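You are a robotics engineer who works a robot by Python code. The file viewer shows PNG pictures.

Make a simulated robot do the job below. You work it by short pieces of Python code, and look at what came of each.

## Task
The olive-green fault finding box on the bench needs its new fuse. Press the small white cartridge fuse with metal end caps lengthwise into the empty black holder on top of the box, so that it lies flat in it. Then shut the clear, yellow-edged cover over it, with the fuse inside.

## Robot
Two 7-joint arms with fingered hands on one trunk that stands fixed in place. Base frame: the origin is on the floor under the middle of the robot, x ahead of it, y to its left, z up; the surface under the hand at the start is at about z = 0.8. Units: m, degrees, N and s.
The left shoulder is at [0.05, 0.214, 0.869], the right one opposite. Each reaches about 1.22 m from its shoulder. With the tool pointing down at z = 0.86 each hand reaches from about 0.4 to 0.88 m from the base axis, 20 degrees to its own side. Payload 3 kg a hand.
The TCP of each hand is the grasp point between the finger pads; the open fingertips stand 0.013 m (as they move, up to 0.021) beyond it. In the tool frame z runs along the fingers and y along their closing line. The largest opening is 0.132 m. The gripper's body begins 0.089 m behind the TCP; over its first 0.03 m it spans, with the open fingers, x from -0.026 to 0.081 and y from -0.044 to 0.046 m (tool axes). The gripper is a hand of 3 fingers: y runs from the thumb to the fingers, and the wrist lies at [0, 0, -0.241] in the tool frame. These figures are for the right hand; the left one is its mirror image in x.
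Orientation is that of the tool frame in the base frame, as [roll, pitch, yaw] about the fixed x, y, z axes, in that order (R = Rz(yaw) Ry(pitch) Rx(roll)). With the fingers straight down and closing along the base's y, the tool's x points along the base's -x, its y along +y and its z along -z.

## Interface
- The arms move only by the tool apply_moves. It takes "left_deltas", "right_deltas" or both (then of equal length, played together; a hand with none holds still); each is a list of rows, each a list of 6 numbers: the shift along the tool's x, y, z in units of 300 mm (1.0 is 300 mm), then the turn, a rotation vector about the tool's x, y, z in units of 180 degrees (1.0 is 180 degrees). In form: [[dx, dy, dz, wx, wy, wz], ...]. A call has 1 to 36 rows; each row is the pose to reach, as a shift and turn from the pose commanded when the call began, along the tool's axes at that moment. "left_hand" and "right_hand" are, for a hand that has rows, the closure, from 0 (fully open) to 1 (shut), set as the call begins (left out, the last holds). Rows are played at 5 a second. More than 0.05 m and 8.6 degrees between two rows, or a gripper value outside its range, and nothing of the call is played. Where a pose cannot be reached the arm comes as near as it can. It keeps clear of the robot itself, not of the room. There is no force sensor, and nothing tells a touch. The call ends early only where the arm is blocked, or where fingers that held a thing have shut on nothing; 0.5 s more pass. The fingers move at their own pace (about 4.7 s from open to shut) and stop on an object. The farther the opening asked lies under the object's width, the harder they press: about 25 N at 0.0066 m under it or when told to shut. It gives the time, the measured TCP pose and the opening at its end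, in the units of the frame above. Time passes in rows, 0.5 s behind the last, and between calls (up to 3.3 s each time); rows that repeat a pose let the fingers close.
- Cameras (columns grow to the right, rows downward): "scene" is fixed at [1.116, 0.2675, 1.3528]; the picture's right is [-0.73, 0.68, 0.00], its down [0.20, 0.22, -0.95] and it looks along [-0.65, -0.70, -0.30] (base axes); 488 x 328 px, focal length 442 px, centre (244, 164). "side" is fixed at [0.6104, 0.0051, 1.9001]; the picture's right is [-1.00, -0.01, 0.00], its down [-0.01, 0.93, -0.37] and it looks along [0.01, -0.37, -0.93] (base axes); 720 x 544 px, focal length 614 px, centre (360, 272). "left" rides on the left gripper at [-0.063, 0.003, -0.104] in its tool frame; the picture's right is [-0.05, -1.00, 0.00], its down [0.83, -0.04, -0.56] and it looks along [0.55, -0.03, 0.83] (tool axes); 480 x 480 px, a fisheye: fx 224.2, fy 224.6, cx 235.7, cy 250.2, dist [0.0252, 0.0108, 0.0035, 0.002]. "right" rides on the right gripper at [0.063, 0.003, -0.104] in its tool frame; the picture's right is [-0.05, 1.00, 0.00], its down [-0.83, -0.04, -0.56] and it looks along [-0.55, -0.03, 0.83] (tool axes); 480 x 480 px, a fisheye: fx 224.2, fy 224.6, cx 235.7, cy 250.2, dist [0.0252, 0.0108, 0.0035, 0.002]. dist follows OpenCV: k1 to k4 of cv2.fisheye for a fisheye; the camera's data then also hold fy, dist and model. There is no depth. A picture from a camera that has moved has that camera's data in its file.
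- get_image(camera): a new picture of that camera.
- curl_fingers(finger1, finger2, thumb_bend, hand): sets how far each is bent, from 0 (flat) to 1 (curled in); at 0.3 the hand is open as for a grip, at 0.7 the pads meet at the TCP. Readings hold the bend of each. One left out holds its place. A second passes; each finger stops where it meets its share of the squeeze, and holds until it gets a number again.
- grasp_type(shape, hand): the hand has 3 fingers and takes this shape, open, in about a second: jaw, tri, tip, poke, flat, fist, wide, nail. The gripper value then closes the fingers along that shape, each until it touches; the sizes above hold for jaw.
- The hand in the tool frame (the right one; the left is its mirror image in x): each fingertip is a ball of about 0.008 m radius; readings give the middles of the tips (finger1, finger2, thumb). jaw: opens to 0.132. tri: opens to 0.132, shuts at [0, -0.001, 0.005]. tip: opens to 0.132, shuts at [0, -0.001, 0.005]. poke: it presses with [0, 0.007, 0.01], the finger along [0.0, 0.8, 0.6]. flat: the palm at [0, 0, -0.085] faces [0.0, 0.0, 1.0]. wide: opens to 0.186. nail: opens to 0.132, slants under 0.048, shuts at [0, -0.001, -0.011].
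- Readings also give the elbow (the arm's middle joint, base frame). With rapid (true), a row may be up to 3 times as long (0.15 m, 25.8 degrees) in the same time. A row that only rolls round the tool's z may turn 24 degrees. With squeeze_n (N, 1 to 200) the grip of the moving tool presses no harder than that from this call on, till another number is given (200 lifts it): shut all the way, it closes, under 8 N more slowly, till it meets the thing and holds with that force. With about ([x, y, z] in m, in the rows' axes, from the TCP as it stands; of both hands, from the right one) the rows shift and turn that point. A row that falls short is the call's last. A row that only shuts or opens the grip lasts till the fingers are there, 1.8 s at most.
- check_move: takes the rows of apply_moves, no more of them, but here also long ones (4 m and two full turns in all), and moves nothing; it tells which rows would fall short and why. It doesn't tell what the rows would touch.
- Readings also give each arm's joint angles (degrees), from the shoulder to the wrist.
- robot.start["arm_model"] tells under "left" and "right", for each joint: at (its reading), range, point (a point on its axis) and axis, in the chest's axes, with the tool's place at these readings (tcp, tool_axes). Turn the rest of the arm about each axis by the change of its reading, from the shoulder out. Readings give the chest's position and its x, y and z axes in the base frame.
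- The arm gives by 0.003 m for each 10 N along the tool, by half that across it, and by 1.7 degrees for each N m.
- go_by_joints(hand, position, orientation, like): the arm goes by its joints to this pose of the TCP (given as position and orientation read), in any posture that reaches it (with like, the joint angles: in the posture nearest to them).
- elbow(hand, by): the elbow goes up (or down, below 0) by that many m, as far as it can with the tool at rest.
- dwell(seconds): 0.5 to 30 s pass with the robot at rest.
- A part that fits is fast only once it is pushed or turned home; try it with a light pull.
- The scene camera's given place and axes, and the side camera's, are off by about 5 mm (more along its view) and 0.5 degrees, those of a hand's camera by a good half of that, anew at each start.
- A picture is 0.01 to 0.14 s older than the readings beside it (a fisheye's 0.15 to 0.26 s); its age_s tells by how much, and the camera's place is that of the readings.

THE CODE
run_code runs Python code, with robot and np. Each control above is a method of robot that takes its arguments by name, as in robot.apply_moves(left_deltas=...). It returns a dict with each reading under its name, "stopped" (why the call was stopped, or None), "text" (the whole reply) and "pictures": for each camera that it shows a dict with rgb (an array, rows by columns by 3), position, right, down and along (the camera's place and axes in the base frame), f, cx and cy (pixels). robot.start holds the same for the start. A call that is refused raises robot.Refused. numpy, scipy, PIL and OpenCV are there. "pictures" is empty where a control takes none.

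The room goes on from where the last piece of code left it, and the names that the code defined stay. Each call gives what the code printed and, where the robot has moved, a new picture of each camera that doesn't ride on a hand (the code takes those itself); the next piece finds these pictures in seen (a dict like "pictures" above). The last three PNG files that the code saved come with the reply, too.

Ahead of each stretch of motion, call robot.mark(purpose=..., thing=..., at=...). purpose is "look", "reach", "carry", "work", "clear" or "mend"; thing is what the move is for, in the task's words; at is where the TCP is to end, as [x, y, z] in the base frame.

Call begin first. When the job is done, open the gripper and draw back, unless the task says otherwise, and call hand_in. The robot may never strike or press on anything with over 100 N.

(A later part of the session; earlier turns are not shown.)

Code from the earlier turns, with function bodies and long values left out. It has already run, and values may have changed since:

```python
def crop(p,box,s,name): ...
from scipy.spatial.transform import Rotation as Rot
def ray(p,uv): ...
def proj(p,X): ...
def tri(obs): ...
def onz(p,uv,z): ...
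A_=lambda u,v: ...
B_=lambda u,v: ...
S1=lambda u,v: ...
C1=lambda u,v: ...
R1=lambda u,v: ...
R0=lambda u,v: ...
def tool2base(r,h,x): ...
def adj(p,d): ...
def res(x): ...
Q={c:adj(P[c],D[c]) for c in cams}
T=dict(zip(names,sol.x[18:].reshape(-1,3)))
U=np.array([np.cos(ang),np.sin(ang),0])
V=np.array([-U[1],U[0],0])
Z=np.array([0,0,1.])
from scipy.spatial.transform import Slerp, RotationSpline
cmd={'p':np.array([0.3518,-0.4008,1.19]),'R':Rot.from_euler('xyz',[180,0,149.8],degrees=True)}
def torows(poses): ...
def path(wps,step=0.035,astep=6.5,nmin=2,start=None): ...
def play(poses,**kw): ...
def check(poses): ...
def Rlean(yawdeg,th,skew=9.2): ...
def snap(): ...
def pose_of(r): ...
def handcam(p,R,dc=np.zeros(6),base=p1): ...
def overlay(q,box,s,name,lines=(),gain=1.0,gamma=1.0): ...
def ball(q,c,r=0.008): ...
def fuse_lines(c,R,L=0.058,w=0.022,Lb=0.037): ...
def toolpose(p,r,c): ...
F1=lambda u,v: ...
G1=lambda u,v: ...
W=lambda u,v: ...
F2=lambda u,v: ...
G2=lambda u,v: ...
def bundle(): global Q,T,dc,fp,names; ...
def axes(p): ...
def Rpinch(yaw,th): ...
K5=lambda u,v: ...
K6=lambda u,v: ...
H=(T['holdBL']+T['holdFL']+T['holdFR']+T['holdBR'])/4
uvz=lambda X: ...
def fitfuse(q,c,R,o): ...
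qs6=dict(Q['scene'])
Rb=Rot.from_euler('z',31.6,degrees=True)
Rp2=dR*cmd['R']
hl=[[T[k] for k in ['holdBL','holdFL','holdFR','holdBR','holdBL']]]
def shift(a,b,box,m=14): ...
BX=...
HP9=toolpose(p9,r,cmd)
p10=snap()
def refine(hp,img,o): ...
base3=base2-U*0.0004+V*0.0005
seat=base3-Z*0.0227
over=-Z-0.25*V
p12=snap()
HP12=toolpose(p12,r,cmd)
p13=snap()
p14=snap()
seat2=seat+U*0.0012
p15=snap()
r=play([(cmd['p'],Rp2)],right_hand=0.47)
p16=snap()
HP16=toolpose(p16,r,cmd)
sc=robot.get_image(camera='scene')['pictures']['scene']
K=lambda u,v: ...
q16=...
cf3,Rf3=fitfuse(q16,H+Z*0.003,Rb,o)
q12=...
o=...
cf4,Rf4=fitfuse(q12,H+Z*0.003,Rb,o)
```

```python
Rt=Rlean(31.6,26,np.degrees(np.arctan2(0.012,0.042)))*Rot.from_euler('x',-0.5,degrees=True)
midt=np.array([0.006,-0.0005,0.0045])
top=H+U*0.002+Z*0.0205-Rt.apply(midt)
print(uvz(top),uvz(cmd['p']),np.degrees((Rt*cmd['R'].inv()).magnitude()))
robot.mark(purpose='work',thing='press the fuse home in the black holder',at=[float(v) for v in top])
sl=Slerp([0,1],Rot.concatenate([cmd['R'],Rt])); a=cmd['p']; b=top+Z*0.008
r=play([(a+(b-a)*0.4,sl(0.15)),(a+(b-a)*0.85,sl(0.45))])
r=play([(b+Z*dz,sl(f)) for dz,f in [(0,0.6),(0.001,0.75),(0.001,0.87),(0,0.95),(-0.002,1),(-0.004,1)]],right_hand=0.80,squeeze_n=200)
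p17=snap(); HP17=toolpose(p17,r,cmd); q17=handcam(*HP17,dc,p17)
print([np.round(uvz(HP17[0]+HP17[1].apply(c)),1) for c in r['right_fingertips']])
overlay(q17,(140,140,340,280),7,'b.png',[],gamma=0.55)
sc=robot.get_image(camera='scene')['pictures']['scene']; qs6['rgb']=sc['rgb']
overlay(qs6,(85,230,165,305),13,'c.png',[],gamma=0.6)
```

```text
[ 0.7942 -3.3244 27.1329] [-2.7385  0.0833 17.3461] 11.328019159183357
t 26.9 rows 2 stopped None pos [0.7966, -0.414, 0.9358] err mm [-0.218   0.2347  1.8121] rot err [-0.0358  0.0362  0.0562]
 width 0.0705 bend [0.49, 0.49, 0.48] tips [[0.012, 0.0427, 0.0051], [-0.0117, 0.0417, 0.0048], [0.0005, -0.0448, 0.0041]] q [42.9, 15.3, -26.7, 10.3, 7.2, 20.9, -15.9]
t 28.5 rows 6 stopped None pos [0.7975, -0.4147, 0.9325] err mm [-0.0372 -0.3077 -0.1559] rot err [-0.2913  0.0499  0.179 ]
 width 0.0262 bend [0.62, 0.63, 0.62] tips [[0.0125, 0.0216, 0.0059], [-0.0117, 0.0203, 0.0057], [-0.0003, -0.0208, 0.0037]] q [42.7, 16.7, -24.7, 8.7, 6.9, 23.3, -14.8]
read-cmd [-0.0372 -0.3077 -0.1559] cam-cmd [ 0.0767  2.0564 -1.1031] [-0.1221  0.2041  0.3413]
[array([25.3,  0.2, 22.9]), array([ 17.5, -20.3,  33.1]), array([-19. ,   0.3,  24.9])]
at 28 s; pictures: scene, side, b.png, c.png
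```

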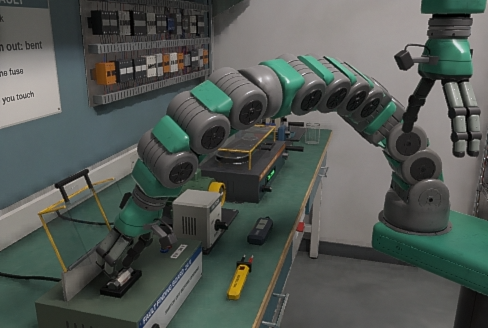

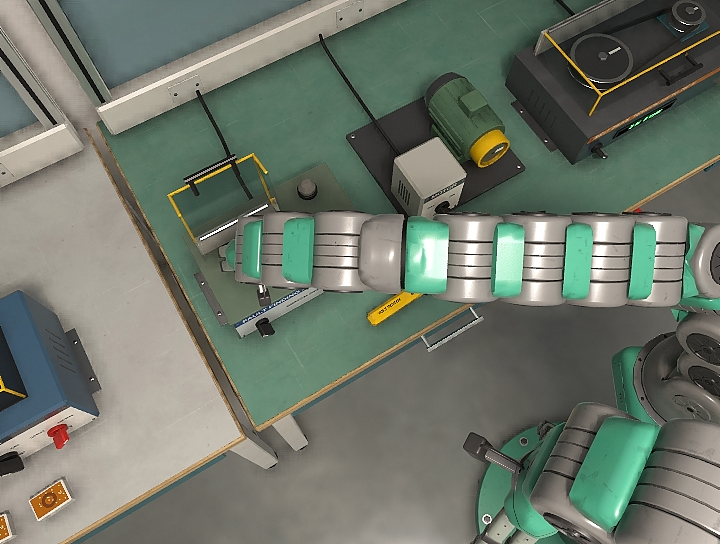

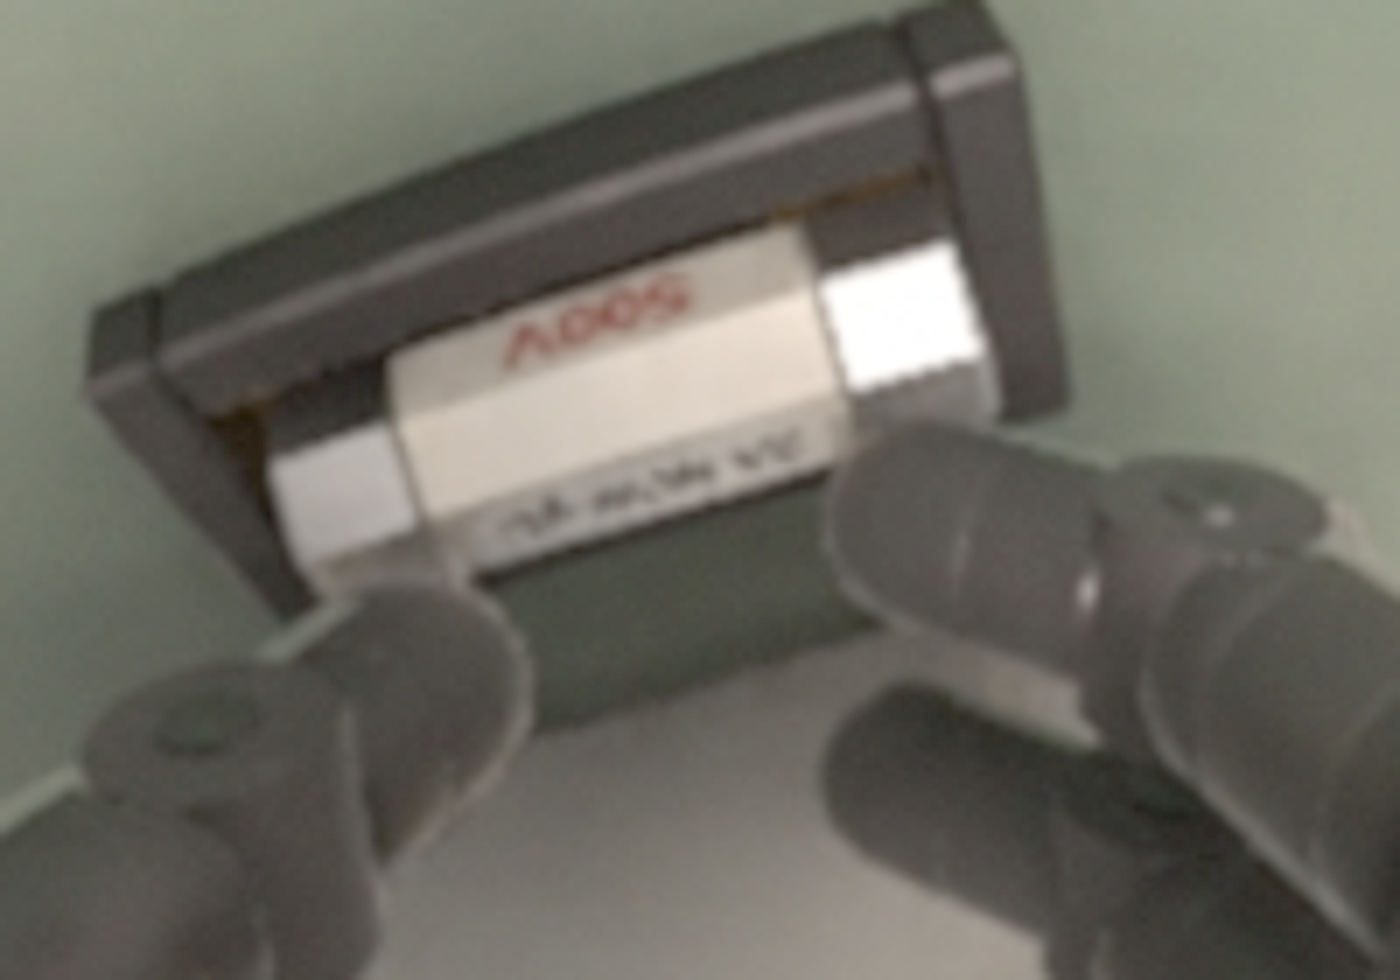

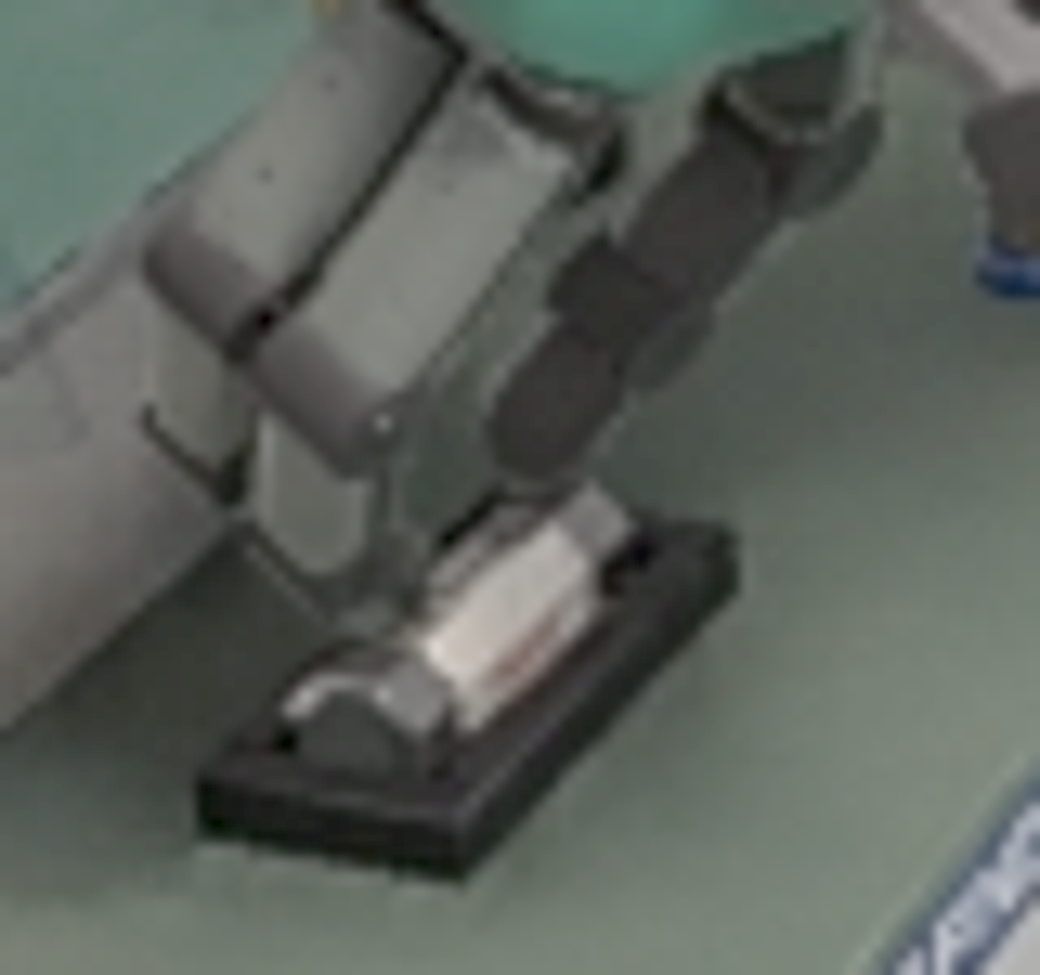

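```python
top2=top-U*0.0015; over=-Z-0.2*V
robot.mark(purpose='work',thing='press the fuse home in the black holder',at=[float(v) for v in top2])
r=play([(top2+Z*0.001,Rt)]+[(top2+over*d,Rt) for d in [0.002,0.005,0.008,0.0095]])
p18=snap(); HP18=toolpose(p18,r,cmd); q18=handcam(*HP18,dc,p18)
print([np.round(uvz(tool2base(r,'right',c)),1) for c in r['right_fingertips']])
B2={'fuse':(208,176,244,196),'holderL':(262,138,290,162),'holderR':(148,178,172,202)}
for k,b in B2.items(): print(k,shift(p17,p18,b,12))
overlay(q18,(140,140,340,280),7,'b.png',[],gamma=0.55)
sc18=robot.get_image(camera='scene')['pictures']['scene']; qs6['rgb']=sc18['rgb']
overlay(qs6,(85,230,165,305),13,'c.png',[],gamma=0.6)
print(shift(sc,sc18,(104,279,124,292),3))
```

```text
t 29.6 rows 5 stopped None pos [0.7956, -0.4149, 0.9309] err mm [-1.6555  1.8966 11.7441] rot err [-0.4103  0.1133  0.1364]
 width 0.0283 bend [0.62, 0.62, 0.61] tips [[0.0125, 0.0216, 0.0059], [-0.0119, 0.0208, 0.0053], [-0.0003, -0.0215, 0.0036]] q [42.6, 16.7, -24.6, 8.8, 6.6, 23.1, -14.8]
read-cmd [-1.6555  1.8966 11.7441] cam-cmd [-0.7267  1.8998 11.6803] [-0.3427  0.1619  0.2438]
[array([23.1,  0.2, 21.4]), array([ 15.7, -20.4,  32.3]), array([-21.9,   0.6,  23.6])]
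fuse (array([2.875, 0.5  ]), 1.0)
holderL (array([3.375, 0.125]), 1.0)
holderR (array([1.125, 0.25 ]), 0.99)
(array([-0.125,  0.125]), 0.98)
at 30 s; pictures: scene, side, b.png, c.png
```

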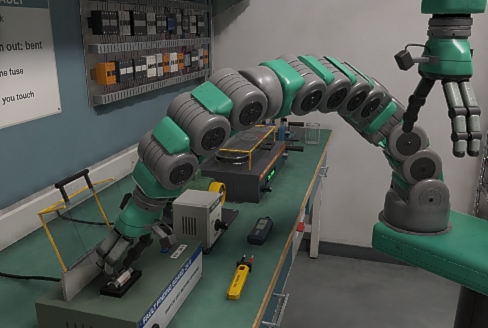

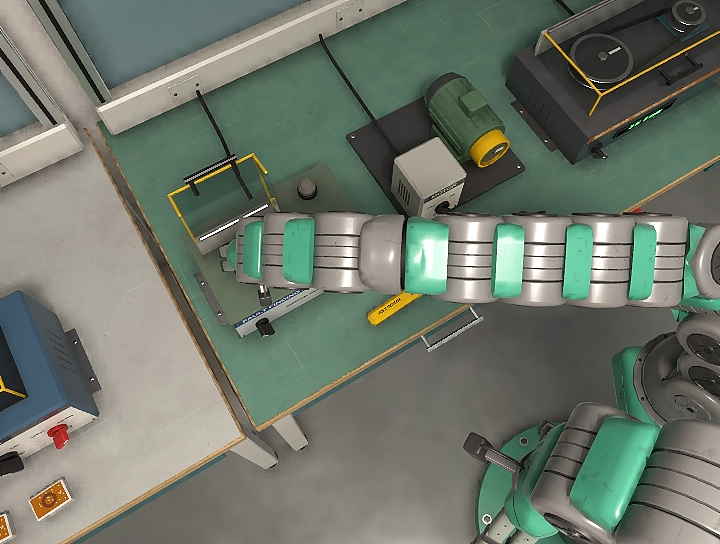

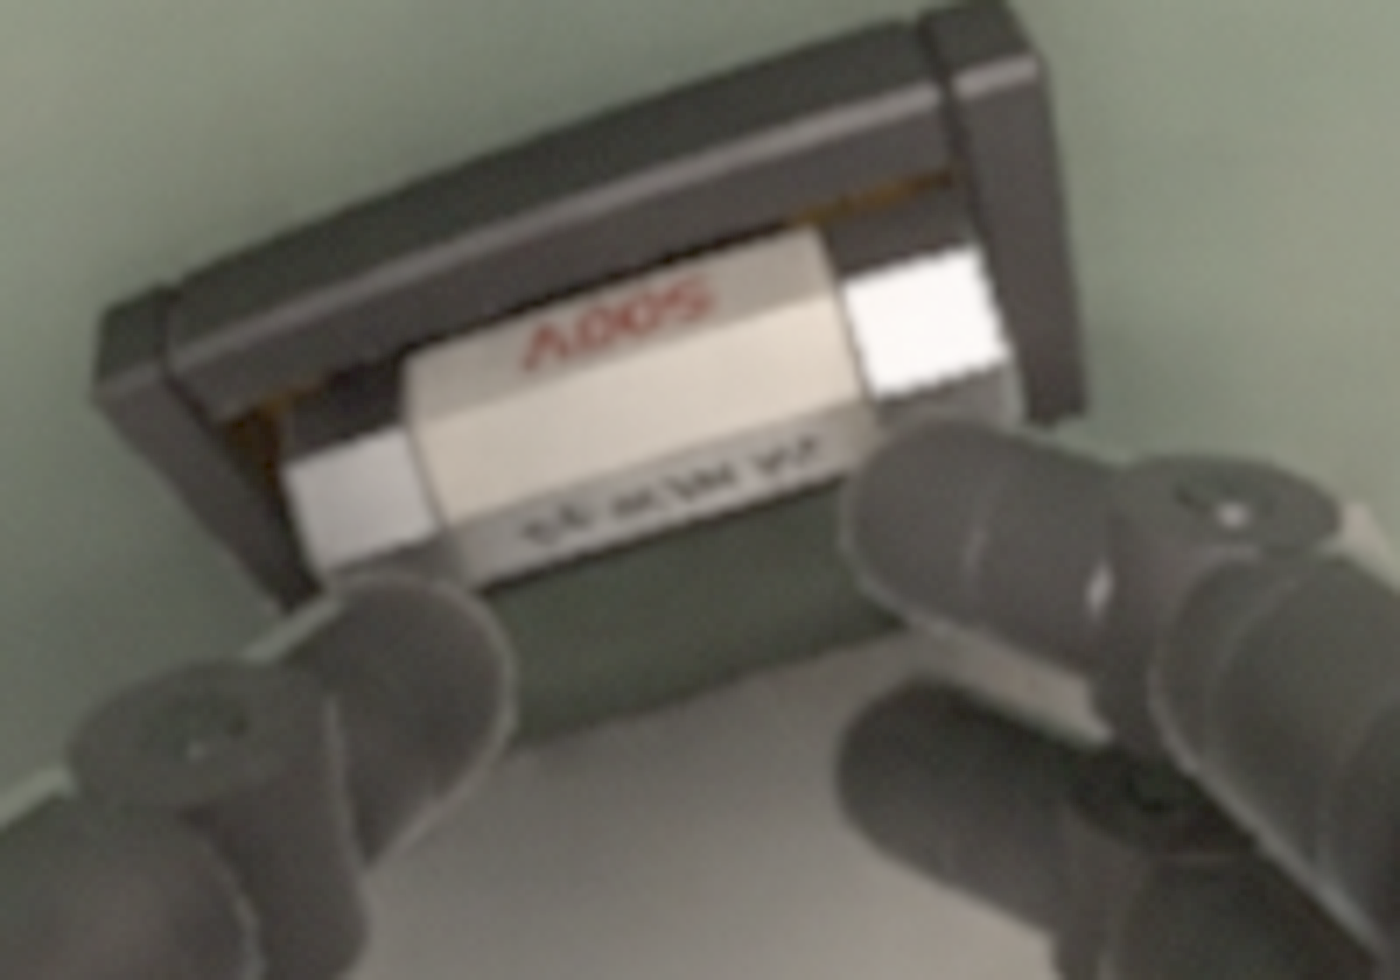

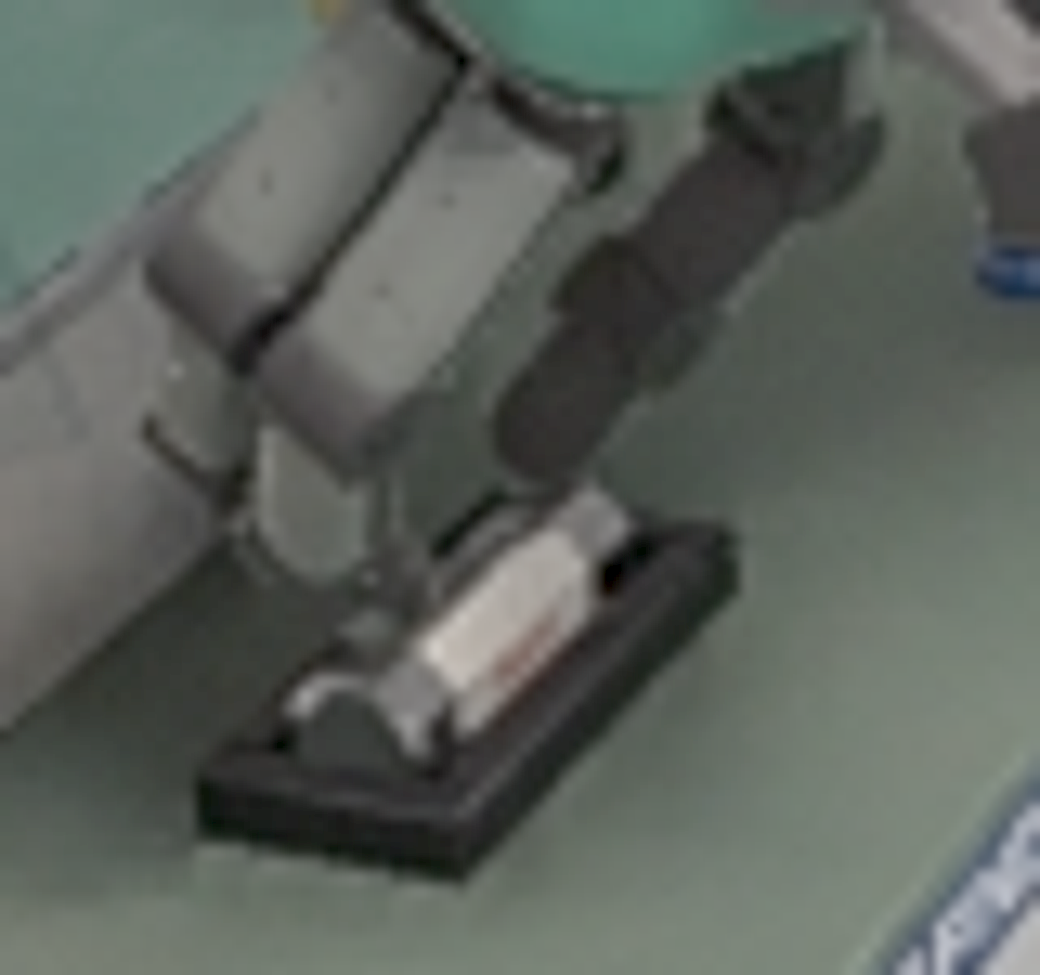

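```python
lt=top2+Z*0.0003
robot.mark(purpose='work',thing='light pull on the fuse to check its fit',at=[float(v) for v in lt-U*0.003])
r=play([(top2+over*0.004,Rt),(lt,Rt),(lt-U*0.0015,Rt),(lt-U*0.003,Rt)])
p19=snap(); HP19=toolpose(p19,r,cmd); q19=handcam(*HP19,dc,p19)
for k,b in B2.items(): print(k,shift(p17,p19,b,12))
overlay(q19,(140,140,340,280),7,'b.png',[],gamma=0.55)
sc19=robot.get_image(camera='scene')['pictures']['scene']
print(shift(sc,sc19,(112,272,131,288),3),shift(sc,sc18,(112,272,131,288),3))
```

```text
t 30.9 rows 4 stopped None pos [0.7941, -0.4153, 0.9322] err mm [0.3953 1.4508 3.2441] rot err [-0.0753  0.0107  0.2214]
 width 0.0246 bend [0.62, 0.62, 0.63] tips [[0.0125, 0.0216, 0.0059], [-0.0119, 0.0208, 0.0053], [-0.0005, -0.0219, 0.0055]] q [42.4, 16.5, -24.5, 9.1, 7.4, 22.9, -15.3]
read-cmd [0.3953 1.4508 3.2441] cam-cmd [1.05   1.5955 3.3042] [-0.1235  0.1194  0.2857]
fuse (array([ 4.   , -1.375]), 1.0)
holderL (array([ 5.125, -1.75 ]), 0.99)
holderR (array([ 4.   , -1.875]), 0.99)
(array([ 0.25, -0.25]), 0.98) (array([-0.125,  0.25 ]), 0.97)
at 31 s; pictures: scene, side, b.png
```

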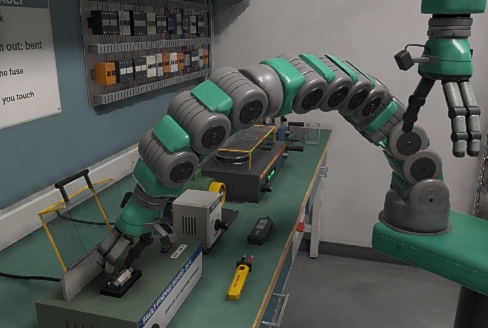

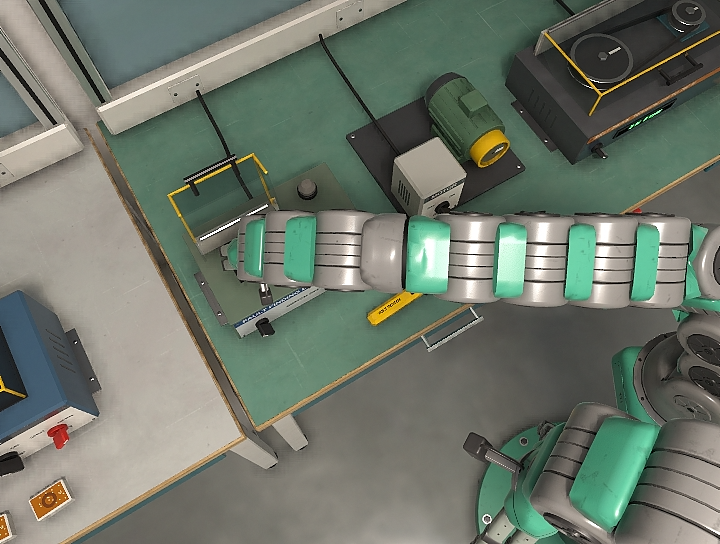

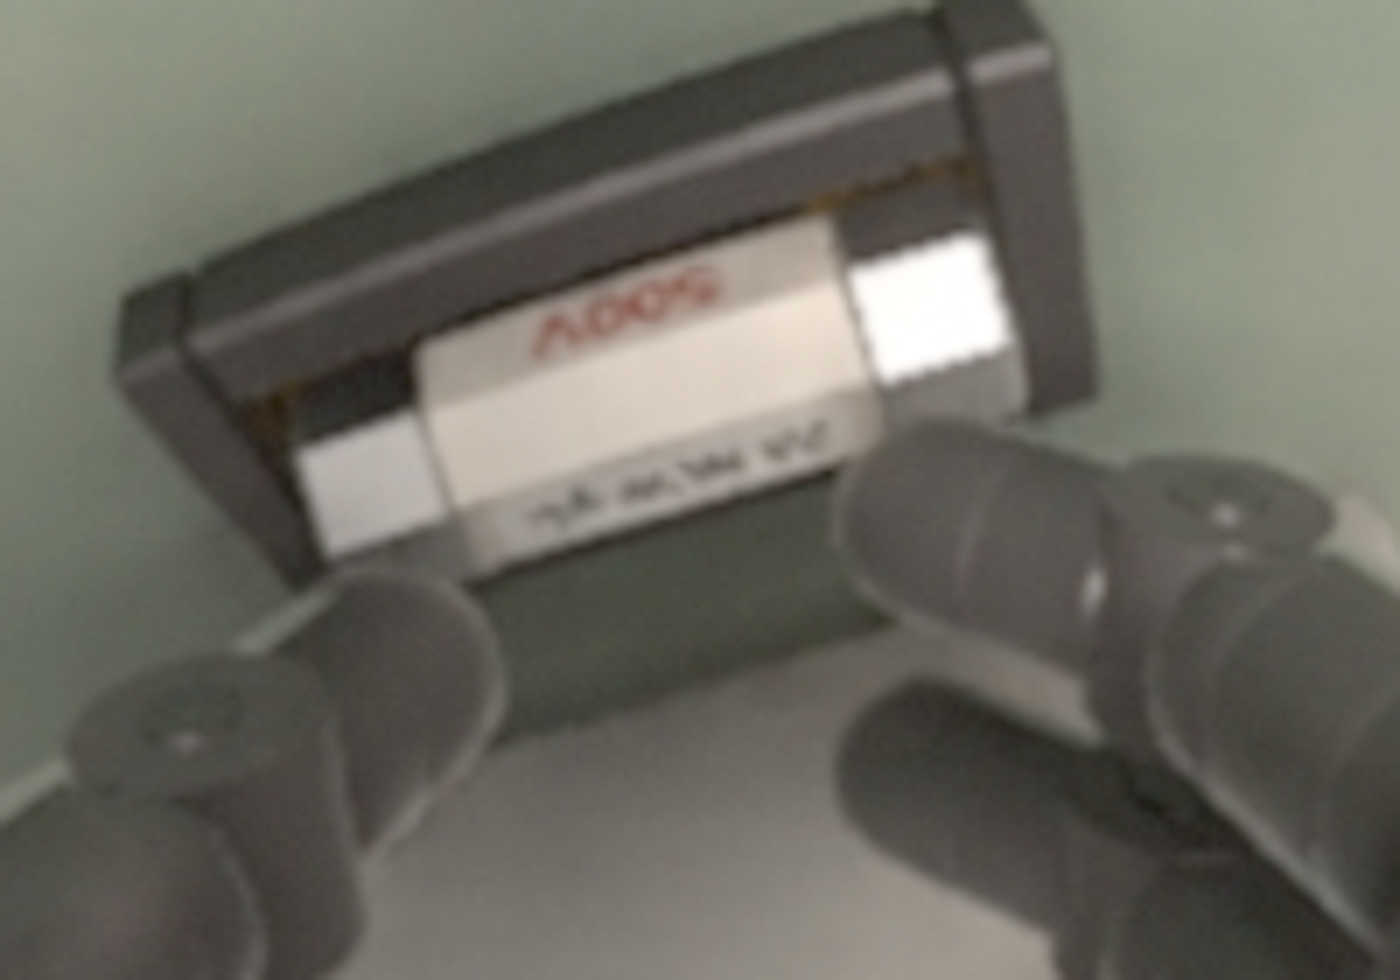

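```python
for k,o in {'rodR':[('side',A_(472,301)),('scene',B_(452,432)),('h6',W(355,584)),('h5',W(517,490))],'rodL':[('side',A_(200,438)),('scene',B_(243,598)),('h5',W(786,436))]}.items():
    X,e=tri([(Q[c],uv) for c,uv in o]); print(k,uvz(X),e)
E=lambda u,v:(30+u/13,160+v/13)
for k,o in {'postLbase':[('side',A_(186,258)),('scene',E(485,540))],'barL':[('side',A_(138,203)),('scene',E(352,333))],'barR':[('side',A_(345,107)),('scene',E(742,142))]}.items():
    X,e=tri([(Q[c],uv) for c,uv in o]); print(k,uvz(X),e)
W3=lambda u,v,z:H+(U*u+V*v+Z*z)/1000
def Rel(e):
    e=np.radians(e); z=-(np.cos(e)*V+np.sin(e)*Z); return Rot.from_matrix(np.array([U,np.cross(z,U),z]).T)
hv,hz=-59.0,48.5; bv,bz=-81.8,192.4
rad=np.hypot(bv-hv,bz-hz); a0=np.degrees(np.arctan2(bz-hz,bv-hv)); print(rad,a0)
def arc(turn,e,dz=0.003):
    a=np.radians(a0-turn); R=Rel(e); return (W3(0.4,hv+rad*np.cos(a),hz+rad*np.sin(a))+R.apply([0,0,dz]),R)
for e0,e1 in [(90,20),(84,26)]:
    print(e0,e1)
    check([(W3(0,35,120),Rt),arc(0,e0,-0.04),arc(0,e0)]+[arc(t,e0+(e1-e0)*t/110) for t in np.linspace(11,110,10)])
```

```text
rodR [-64.5416 -59.8565  48.8305] [np.float64(0.3), np.float64(0.7), np.float64(0.7), np.float64(0.1)]
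rodL [ 66.7103 -59.0028  49.172 ] [np.float64(1.7), np.float64(0.5), np.float64(2.0)]
postLbase [ 36.6546 -70.2346 162.9493] [np.float64(0.5), np.float64(0.5)]
barL [ 43.015  -81.7353 193.0415] [np.float64(0.5), np.float64(0.5)]
barR [-42.3502 -81.4957 192.0628] [np.float64(0.1), np.float64(0.1)]
145.69505825524763 99.00329339850484
90 20
right hand would fall short: row 2, 3, 4, 5, 12 (row 2: joint 6 at its end (1 is at the shoulder); short by 0.1 m and 48.0 degrees; another posture of the arm reaches the last pose)
right fingertips at the last pose, as now bent (base frame): [[0.769, -0.346, 0.94], [0.749, -0.359, 0.94], [0.751, -0.339, 0.899]]
84 26
right hand would fall short: row 2, 3, 4, 5 (row 2: joint 6 at its end (1 is at the shoulder); short by 0.088 m and 42.0 degrees; another posture of the arm reaches the last pose)
right fingertips at the last pose, as now bent (base frame): [[0.77, -0.348, 0.938], [0.75, -0.36, 0.938], [0.749, -0.337, 0.899]]
at 31 s; pictures: scene, side
```

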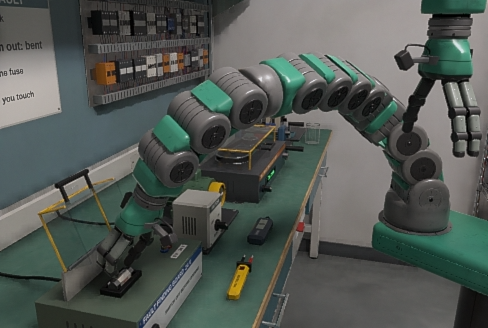

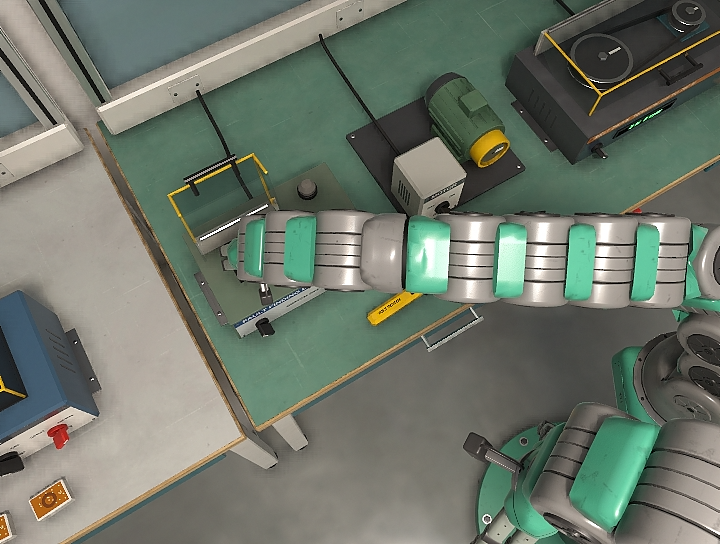

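```python
def Res(e,s): return Rel(e)*Rot.from_euler('y',s,degrees=True)
def bar(turn):
    a=np.radians(a0-turn); return W3(0.4,hv+rad*np.cos(a),hz+rad*np.sin(a))
def ok(poses):
    t=robot.check_move(right_deltas=[[float(v) for v in r] for r in torows(poses)])['text'].split('\n')[0]
    return 'ok' if 'every row' in t else t[29:130]
for s_ in [0,15,30]:
    for e in [40,50,60,70,80]:
        R=Res(e,s_); b=bar(0)
        print(s_,e,ok([(W3(0,30,200),Res(45,s_)),(b-R.apply([0,0,0.025]),R),(b+R.apply([0,0,0.003]),R)]))
```

```text
0 40 ok
0 50 ok
0 60 ok
0 70 row 2, 3 (row 2: joint 6 at its end (1 is at the shoulder); short by 0.023 m and 5.0 degrees; no clea
0 80 row 2, 3 (row 2: joint 6 at its end (1 is at the shoulder); short by 0.041 m and 14.0 degrees; no cle
15 40 ok
15 50 ok
15 60 ok
15 70 ok
15 80 row 2, 3 (row 2: the arm can't take that pose from this posture; short by 0.016 m and 5.0 degrees; no
30 40 ok
30 50 ok
30 60 ok
30 70 ok
30 80 ok
at 31 s; pictures: scene, side
```

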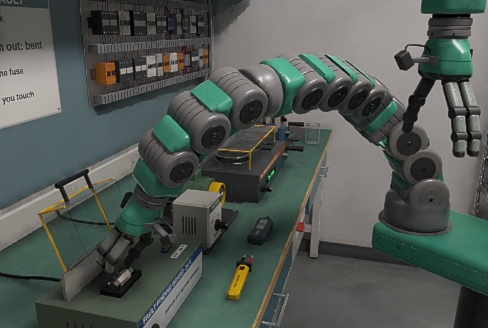

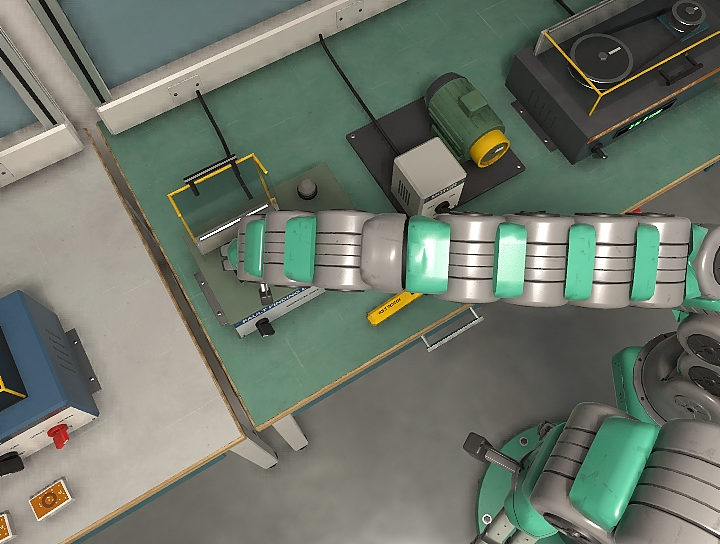

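```python
qt=handcam(np.zeros(3),Rot.identity(),dc,p17)
def onx(uv,x):
    o,d=ray(qt,uv); return o+d*(x-o[0])/d[0]
print(onx((170,243.1),0.010),onx((312.9,211.4),0.022))
print('0.079:',onx(W(257,497),0.010),onx(W(163,590),0.011),onx(W(715,429),0.022),onx(W(801,514),0.023))
overlay(qt,(0,0,480,480),2,'a.png',[],gamma=0.7)
for e0,s0,e1,s1 in [(70,12,30,8),(73,16,28,10),(68,10,32,5)]:
    ps=[(W3(0,30,200),Res(45,s0)),(bar(0)-Res(e0,s0).apply([0,0,0.03]),Res(e0-5,s0))]
    for t in np.linspace(0,112,15):
        R=Res(np.interp(t,[0,45,112],[e0,e0,e1]),np.interp(t,[0,112],[s0,s1])); ps.append((bar(t)+R.apply([0,0,0.002]),R))
    print(e0,s0,e1,s1,ok(ps))
```

```text
[ 0.01   -0.0303 -0.0176] [ 0.022   0.0336 -0.0164]
0.079: [ 0.01   -0.0507 -0.0204] [ 0.011  -0.0579 -0.0529] [ 0.022   0.0537 -0.0199] [ 0.023   0.0535 -0.0534]
70 12 30 8 ok
73 16 28 10 row 15 (row 15: the arm would meet the other arm; short by 0.004 m and 1.0 degrees; another posture o
68 10 32 5 ok
at 31 s; pictures: scene, side, a.png
```

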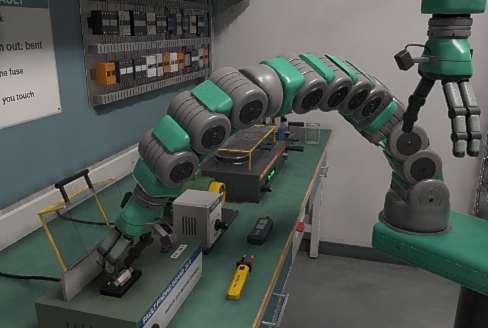

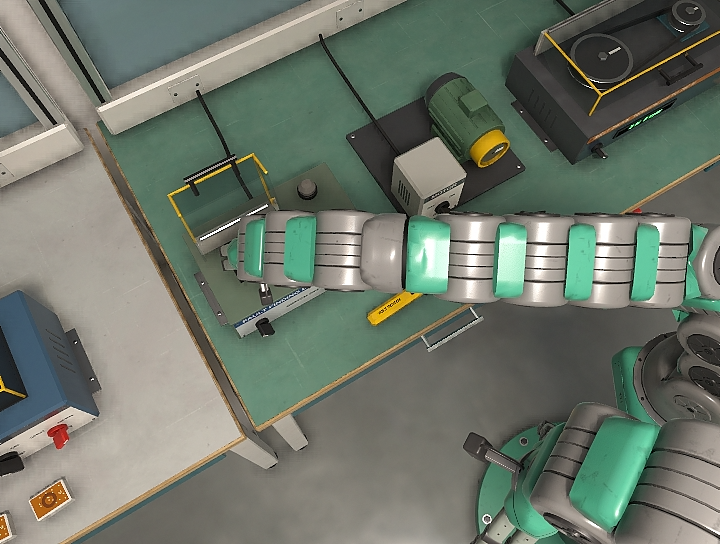

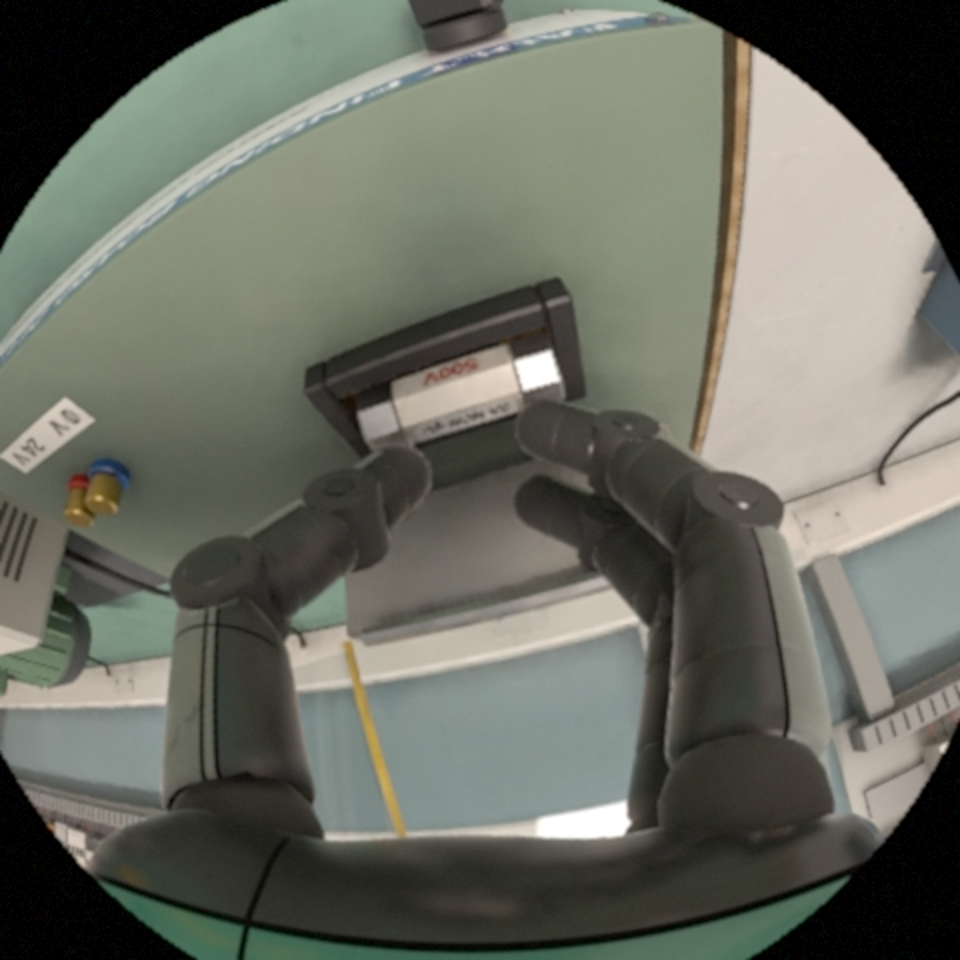

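```python
sph=[((x,y,0.005),0.010) for x,y in [(0.012,0.021),(-0.012,0.021),(0,-0.021)]]+[((x,y,-0.017),0.013) for x,y in [(0.012,0.032),(-0.012,0.032),(0,-0.032)]]+[((x,y,-0.05),0.016) for x,y in [(0.012,0.047),(-0.012,0.047),(0,-0.047)]]+[((0,0.02,-0.11),0.033),((0,-0.02,-0.11),0.033),((0,0,-0.15),0.045),((0,0,-0.2),0.058),((0.07,0,-0.113),0.022),((-0.036,0,-0.12),0.026)]
def coverpts(turn):
    a=np.radians(110-turn); e1=np.array([np.cos(a),np.sin(a)]); e2=np.array([np.sin(a),-np.cos(a)]); out=[]
    f=lambda u,l,h:W3(u,*(np.array([hv,hz])+e1*l+e2*h))
    for u in np.linspace(-74,74,38):
        out+=[f(u,l,0) for l in np.linspace(0,111,28)]+[f(u,112,h) for h in np.linspace(0,58,20)]+[W3(u,-56,z) for z in np.linspace(-14,50,16)]
    for u in [-74,74]: out+=[f(u,l,h) for l in np.linspace(0,111,28) for h in np.linspace(0,58,15)]
    return np.array(out)
def clear(ps,pts,rad_=0): return [round(1000*min(np.linalg.norm(pts-(p+R.apply(c)),axis=1).min()-r_-rad_ for c,r_ in sph)) for p,R in ps]
Rh=Res(68,10); ph_=bar(0)+Rh.apply([0,0,0.002]); pre=ph_-Rh.apply([0,0,0.032])
sl=Slerp([0,1],Rot.concatenate([cmd['R'],Res(55,10)]))
ps=path([(cmd['p']+Z*0.02+V*0.003,sl(0.0)),(W3(0,22,115),sl(0.35)),(W3(0,8,200),sl(0.8)),(W3(-3,-35,228),Res(60,10)),(pre,Rh)],step=0.03)
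print(len(ps),clear(ps,coverpts(0))); 
bp=np.array([bar(0)+U*u for u in np.linspace(-0.042,0.042,30)]); print(clear(ps,bp,0.0055)); print(clear([(ph_,Rh)],coverpts(0)),clear([(ph_,Rh)],bp,0.0055))
pp=[(cmd['p'],cmd['R'])]+ps
print([(round(np.linalg.norm(b[0]-a[0]),3),round(np.degrees((a[1].inv()*b[1]).magnitude()),1)) for a,b in zip(pp,pp[1:])])
print(ok(ps+[(ph_,Rh)]))
```

```text
18 [22, 25, 29, 35, 41, 38, 38, 33, 31, 27, 27, 32, 38, 44, 39, 32, 27, 25]
[75, 74, 77, 83, 79, 75, 71, 69, 64, 61, 57, 54, 50, 43, 35, 26, 19, 15]
[2] [6]
[(np.float64(0.012), np.float64(0.0)), (np.float64(0.013), np.float64(0.1)), (np.float64(0.013), np.float64(1.8)), (np.float64(0.014), np.float64(4.3)), (np.float64(0.014), np.float64(6.4)), (np.float64(0.014), np.float64(7.4)), (np.float64(0.015), np.float64(6.8)), (np.float64(0.016), np.float64(6.2)), (np.float64(0.017), np.float64(6.4)), (np.float64(0.017), np.float64(6.4)), (np.float64(0.016), np.float64(6.2)), (np.float64(0.014), np.float64(5.9)), (np.float64(0.015), np.float64(6.1)), (np.float64(0.019), np.float64(6.4)), (np.float64(0.017), np.float64(4.1)), (np.float64(0.015), np.float64(2.2)), (np.float64(0.015), np.float64(3.5)), (np.float64(0.013), np.float64(3.0))]
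ok
at 31 s; pictures: scene, side
```

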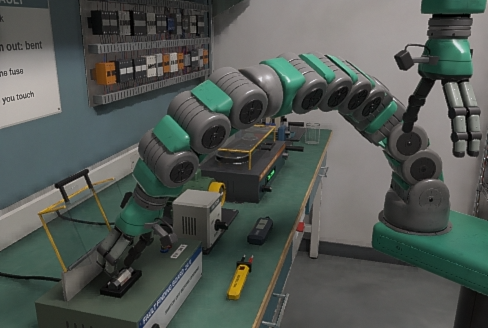

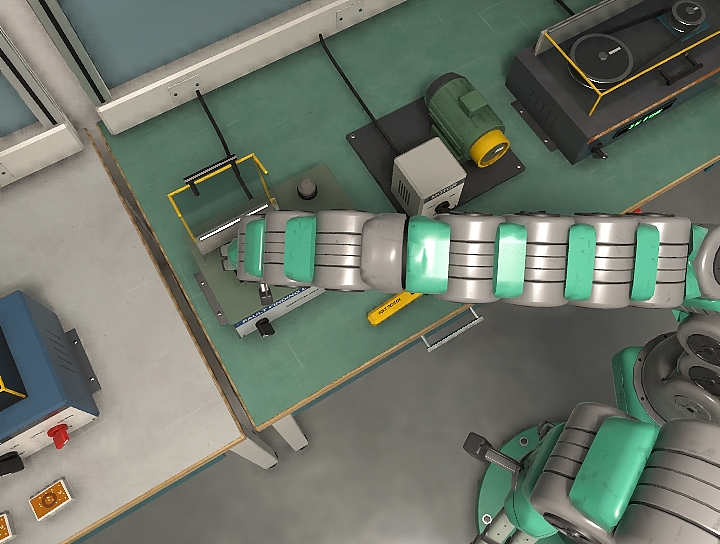

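```python
robot.mark(purpose='reach',thing='handle of the clear yellow-edged cover',at=[float(v) for v in ph_])
r=play(ps)
p20=snap(); HP20=toolpose(p20,r,cmd); q20=handcam(*HP20,dc,p20)
overlay(q20,(100,40,380,400),3,'b.png',[[bar(0)-U*0.042,bar(0)+U*0.042]],gamma=0.7)
sc20=robot.get_image(camera='scene')['pictures']['scene']; qs6['rgb']=sc20['rgb']
overlay(qs6,(20,120,190,320),6,'c.png',[],gamma=0.7)
print(shift(sc,sc20,(112,272,131,288),3))
```

```text
t 35.3 rows 18 stopped None pos [0.8264, -0.474, 1.122] err mm [-1.6932  0.7379  0.684 ] rot err [ 0.2213 -0.1311 -0.1692]
 width 0.0267 bend [0.62, 0.62, 0.62] tips [[0.0125, 0.0216, 0.0059], [-0.0119, 0.0208, 0.0053], [-0.0004, -0.0229, 0.0042]] q [31.1, 21.9, -9.0, -4.0, -0.7, 35.6, 43.2]
read-cmd [-1.6932  0.7379  0.684 ] cam-cmd [-0.8346  1.2684  0.5586] [ 0.2467 -0.0322 -0.0706]
(array([ 0.25 , -0.625]), 0.92)
at 35 s; pictures: scene, side, b.png, c.png
```

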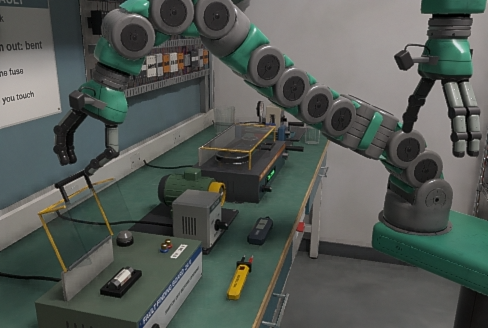

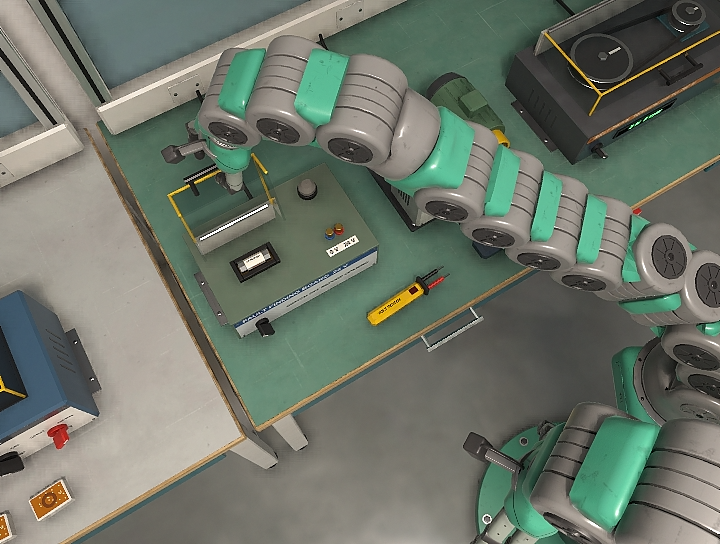

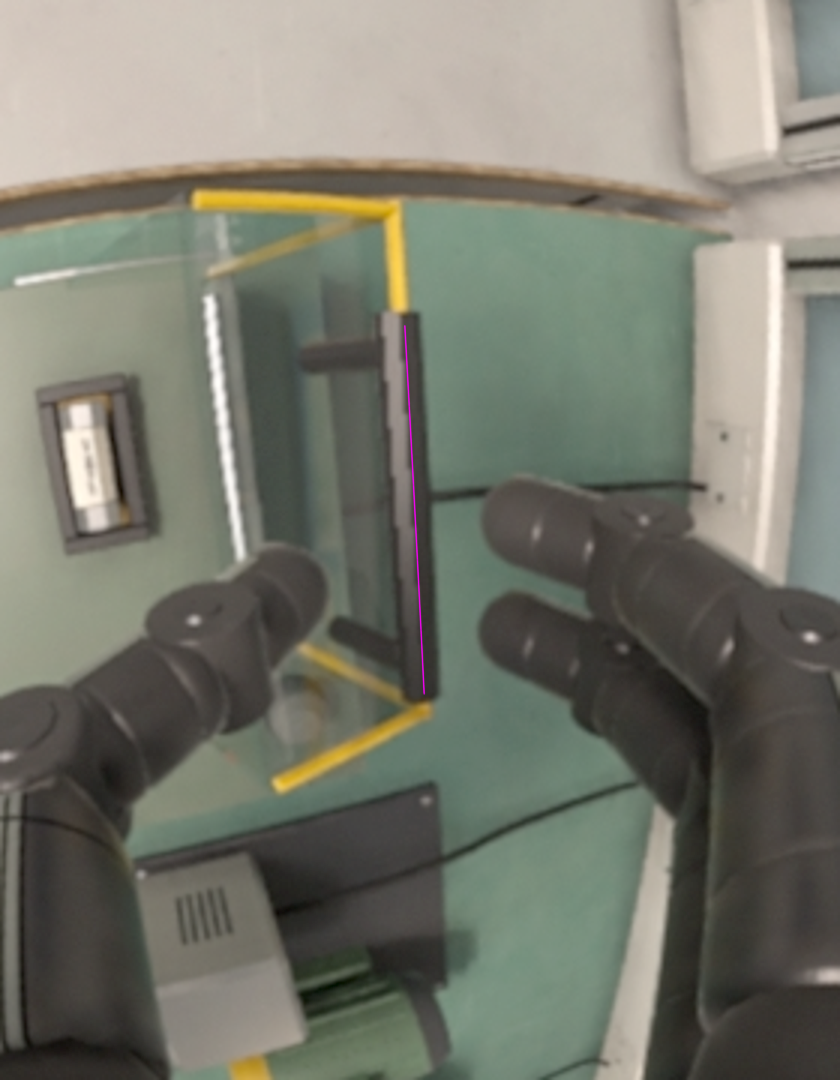

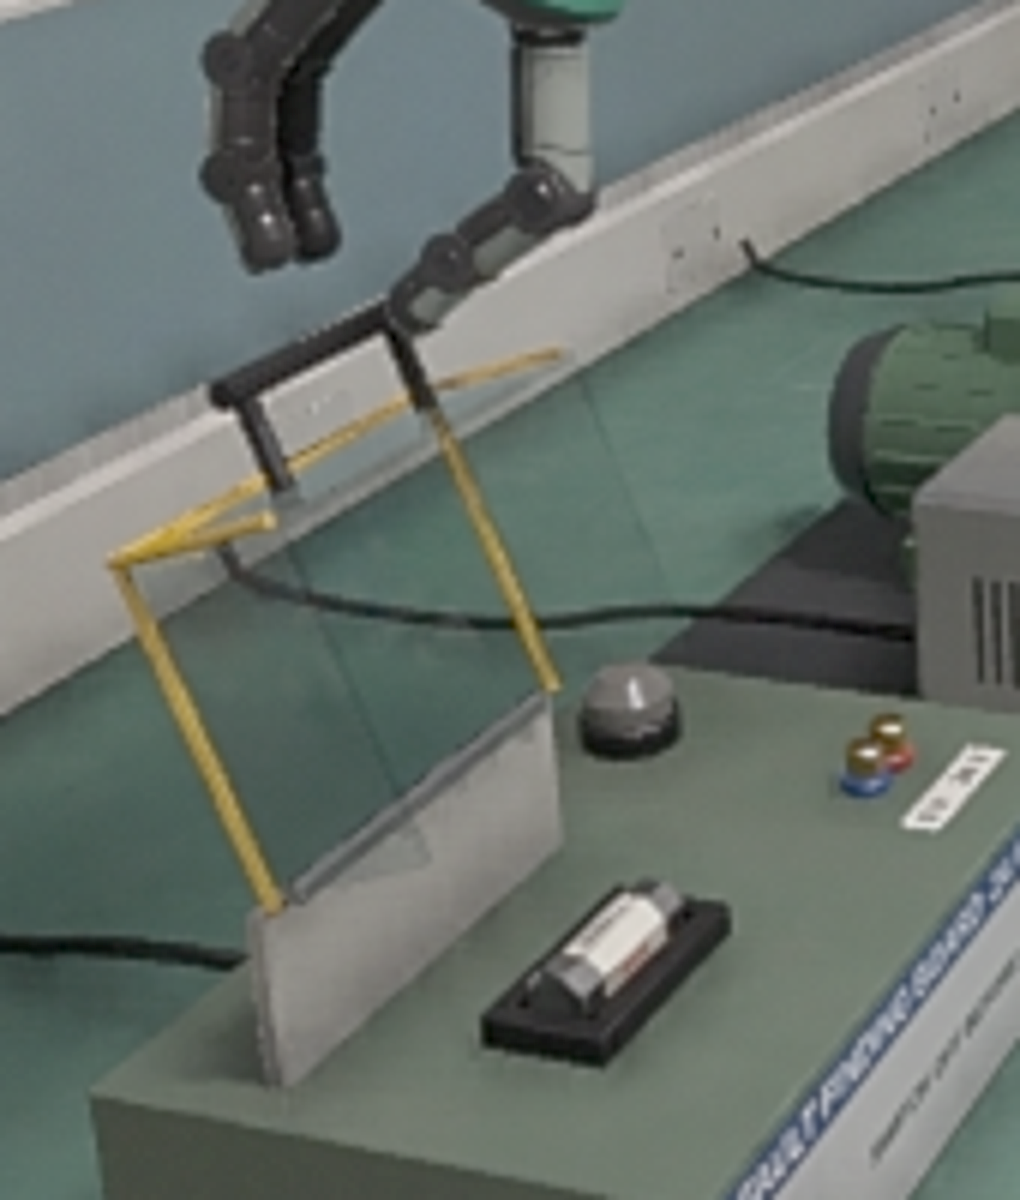

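```python
sd=robot.get_image(camera='side')['pictures']['side']; qd=dict(Q['side']); qd['rgb']=sd['rgb']
fl=fuse_lines(H+Z*0.003,Rb,fp[1],fp[2])[:2]+fuse_lines(H+Z*0.003,Rb,0.035,fp[2])[:2]
overlay(qd,(225,235,285,290),14,'a.png',fl[:2]+hl,gamma=0.7)
overlay(qs6,(95,260,147,302),18,'b.png',fl[:2]+hl,gamma=0.7)
overlay(q20,(100,155,165,235),12,'c.png',[],gamma=0.7)
```

```text
at 35 s; pictures: a.png, b.png, c.png
```

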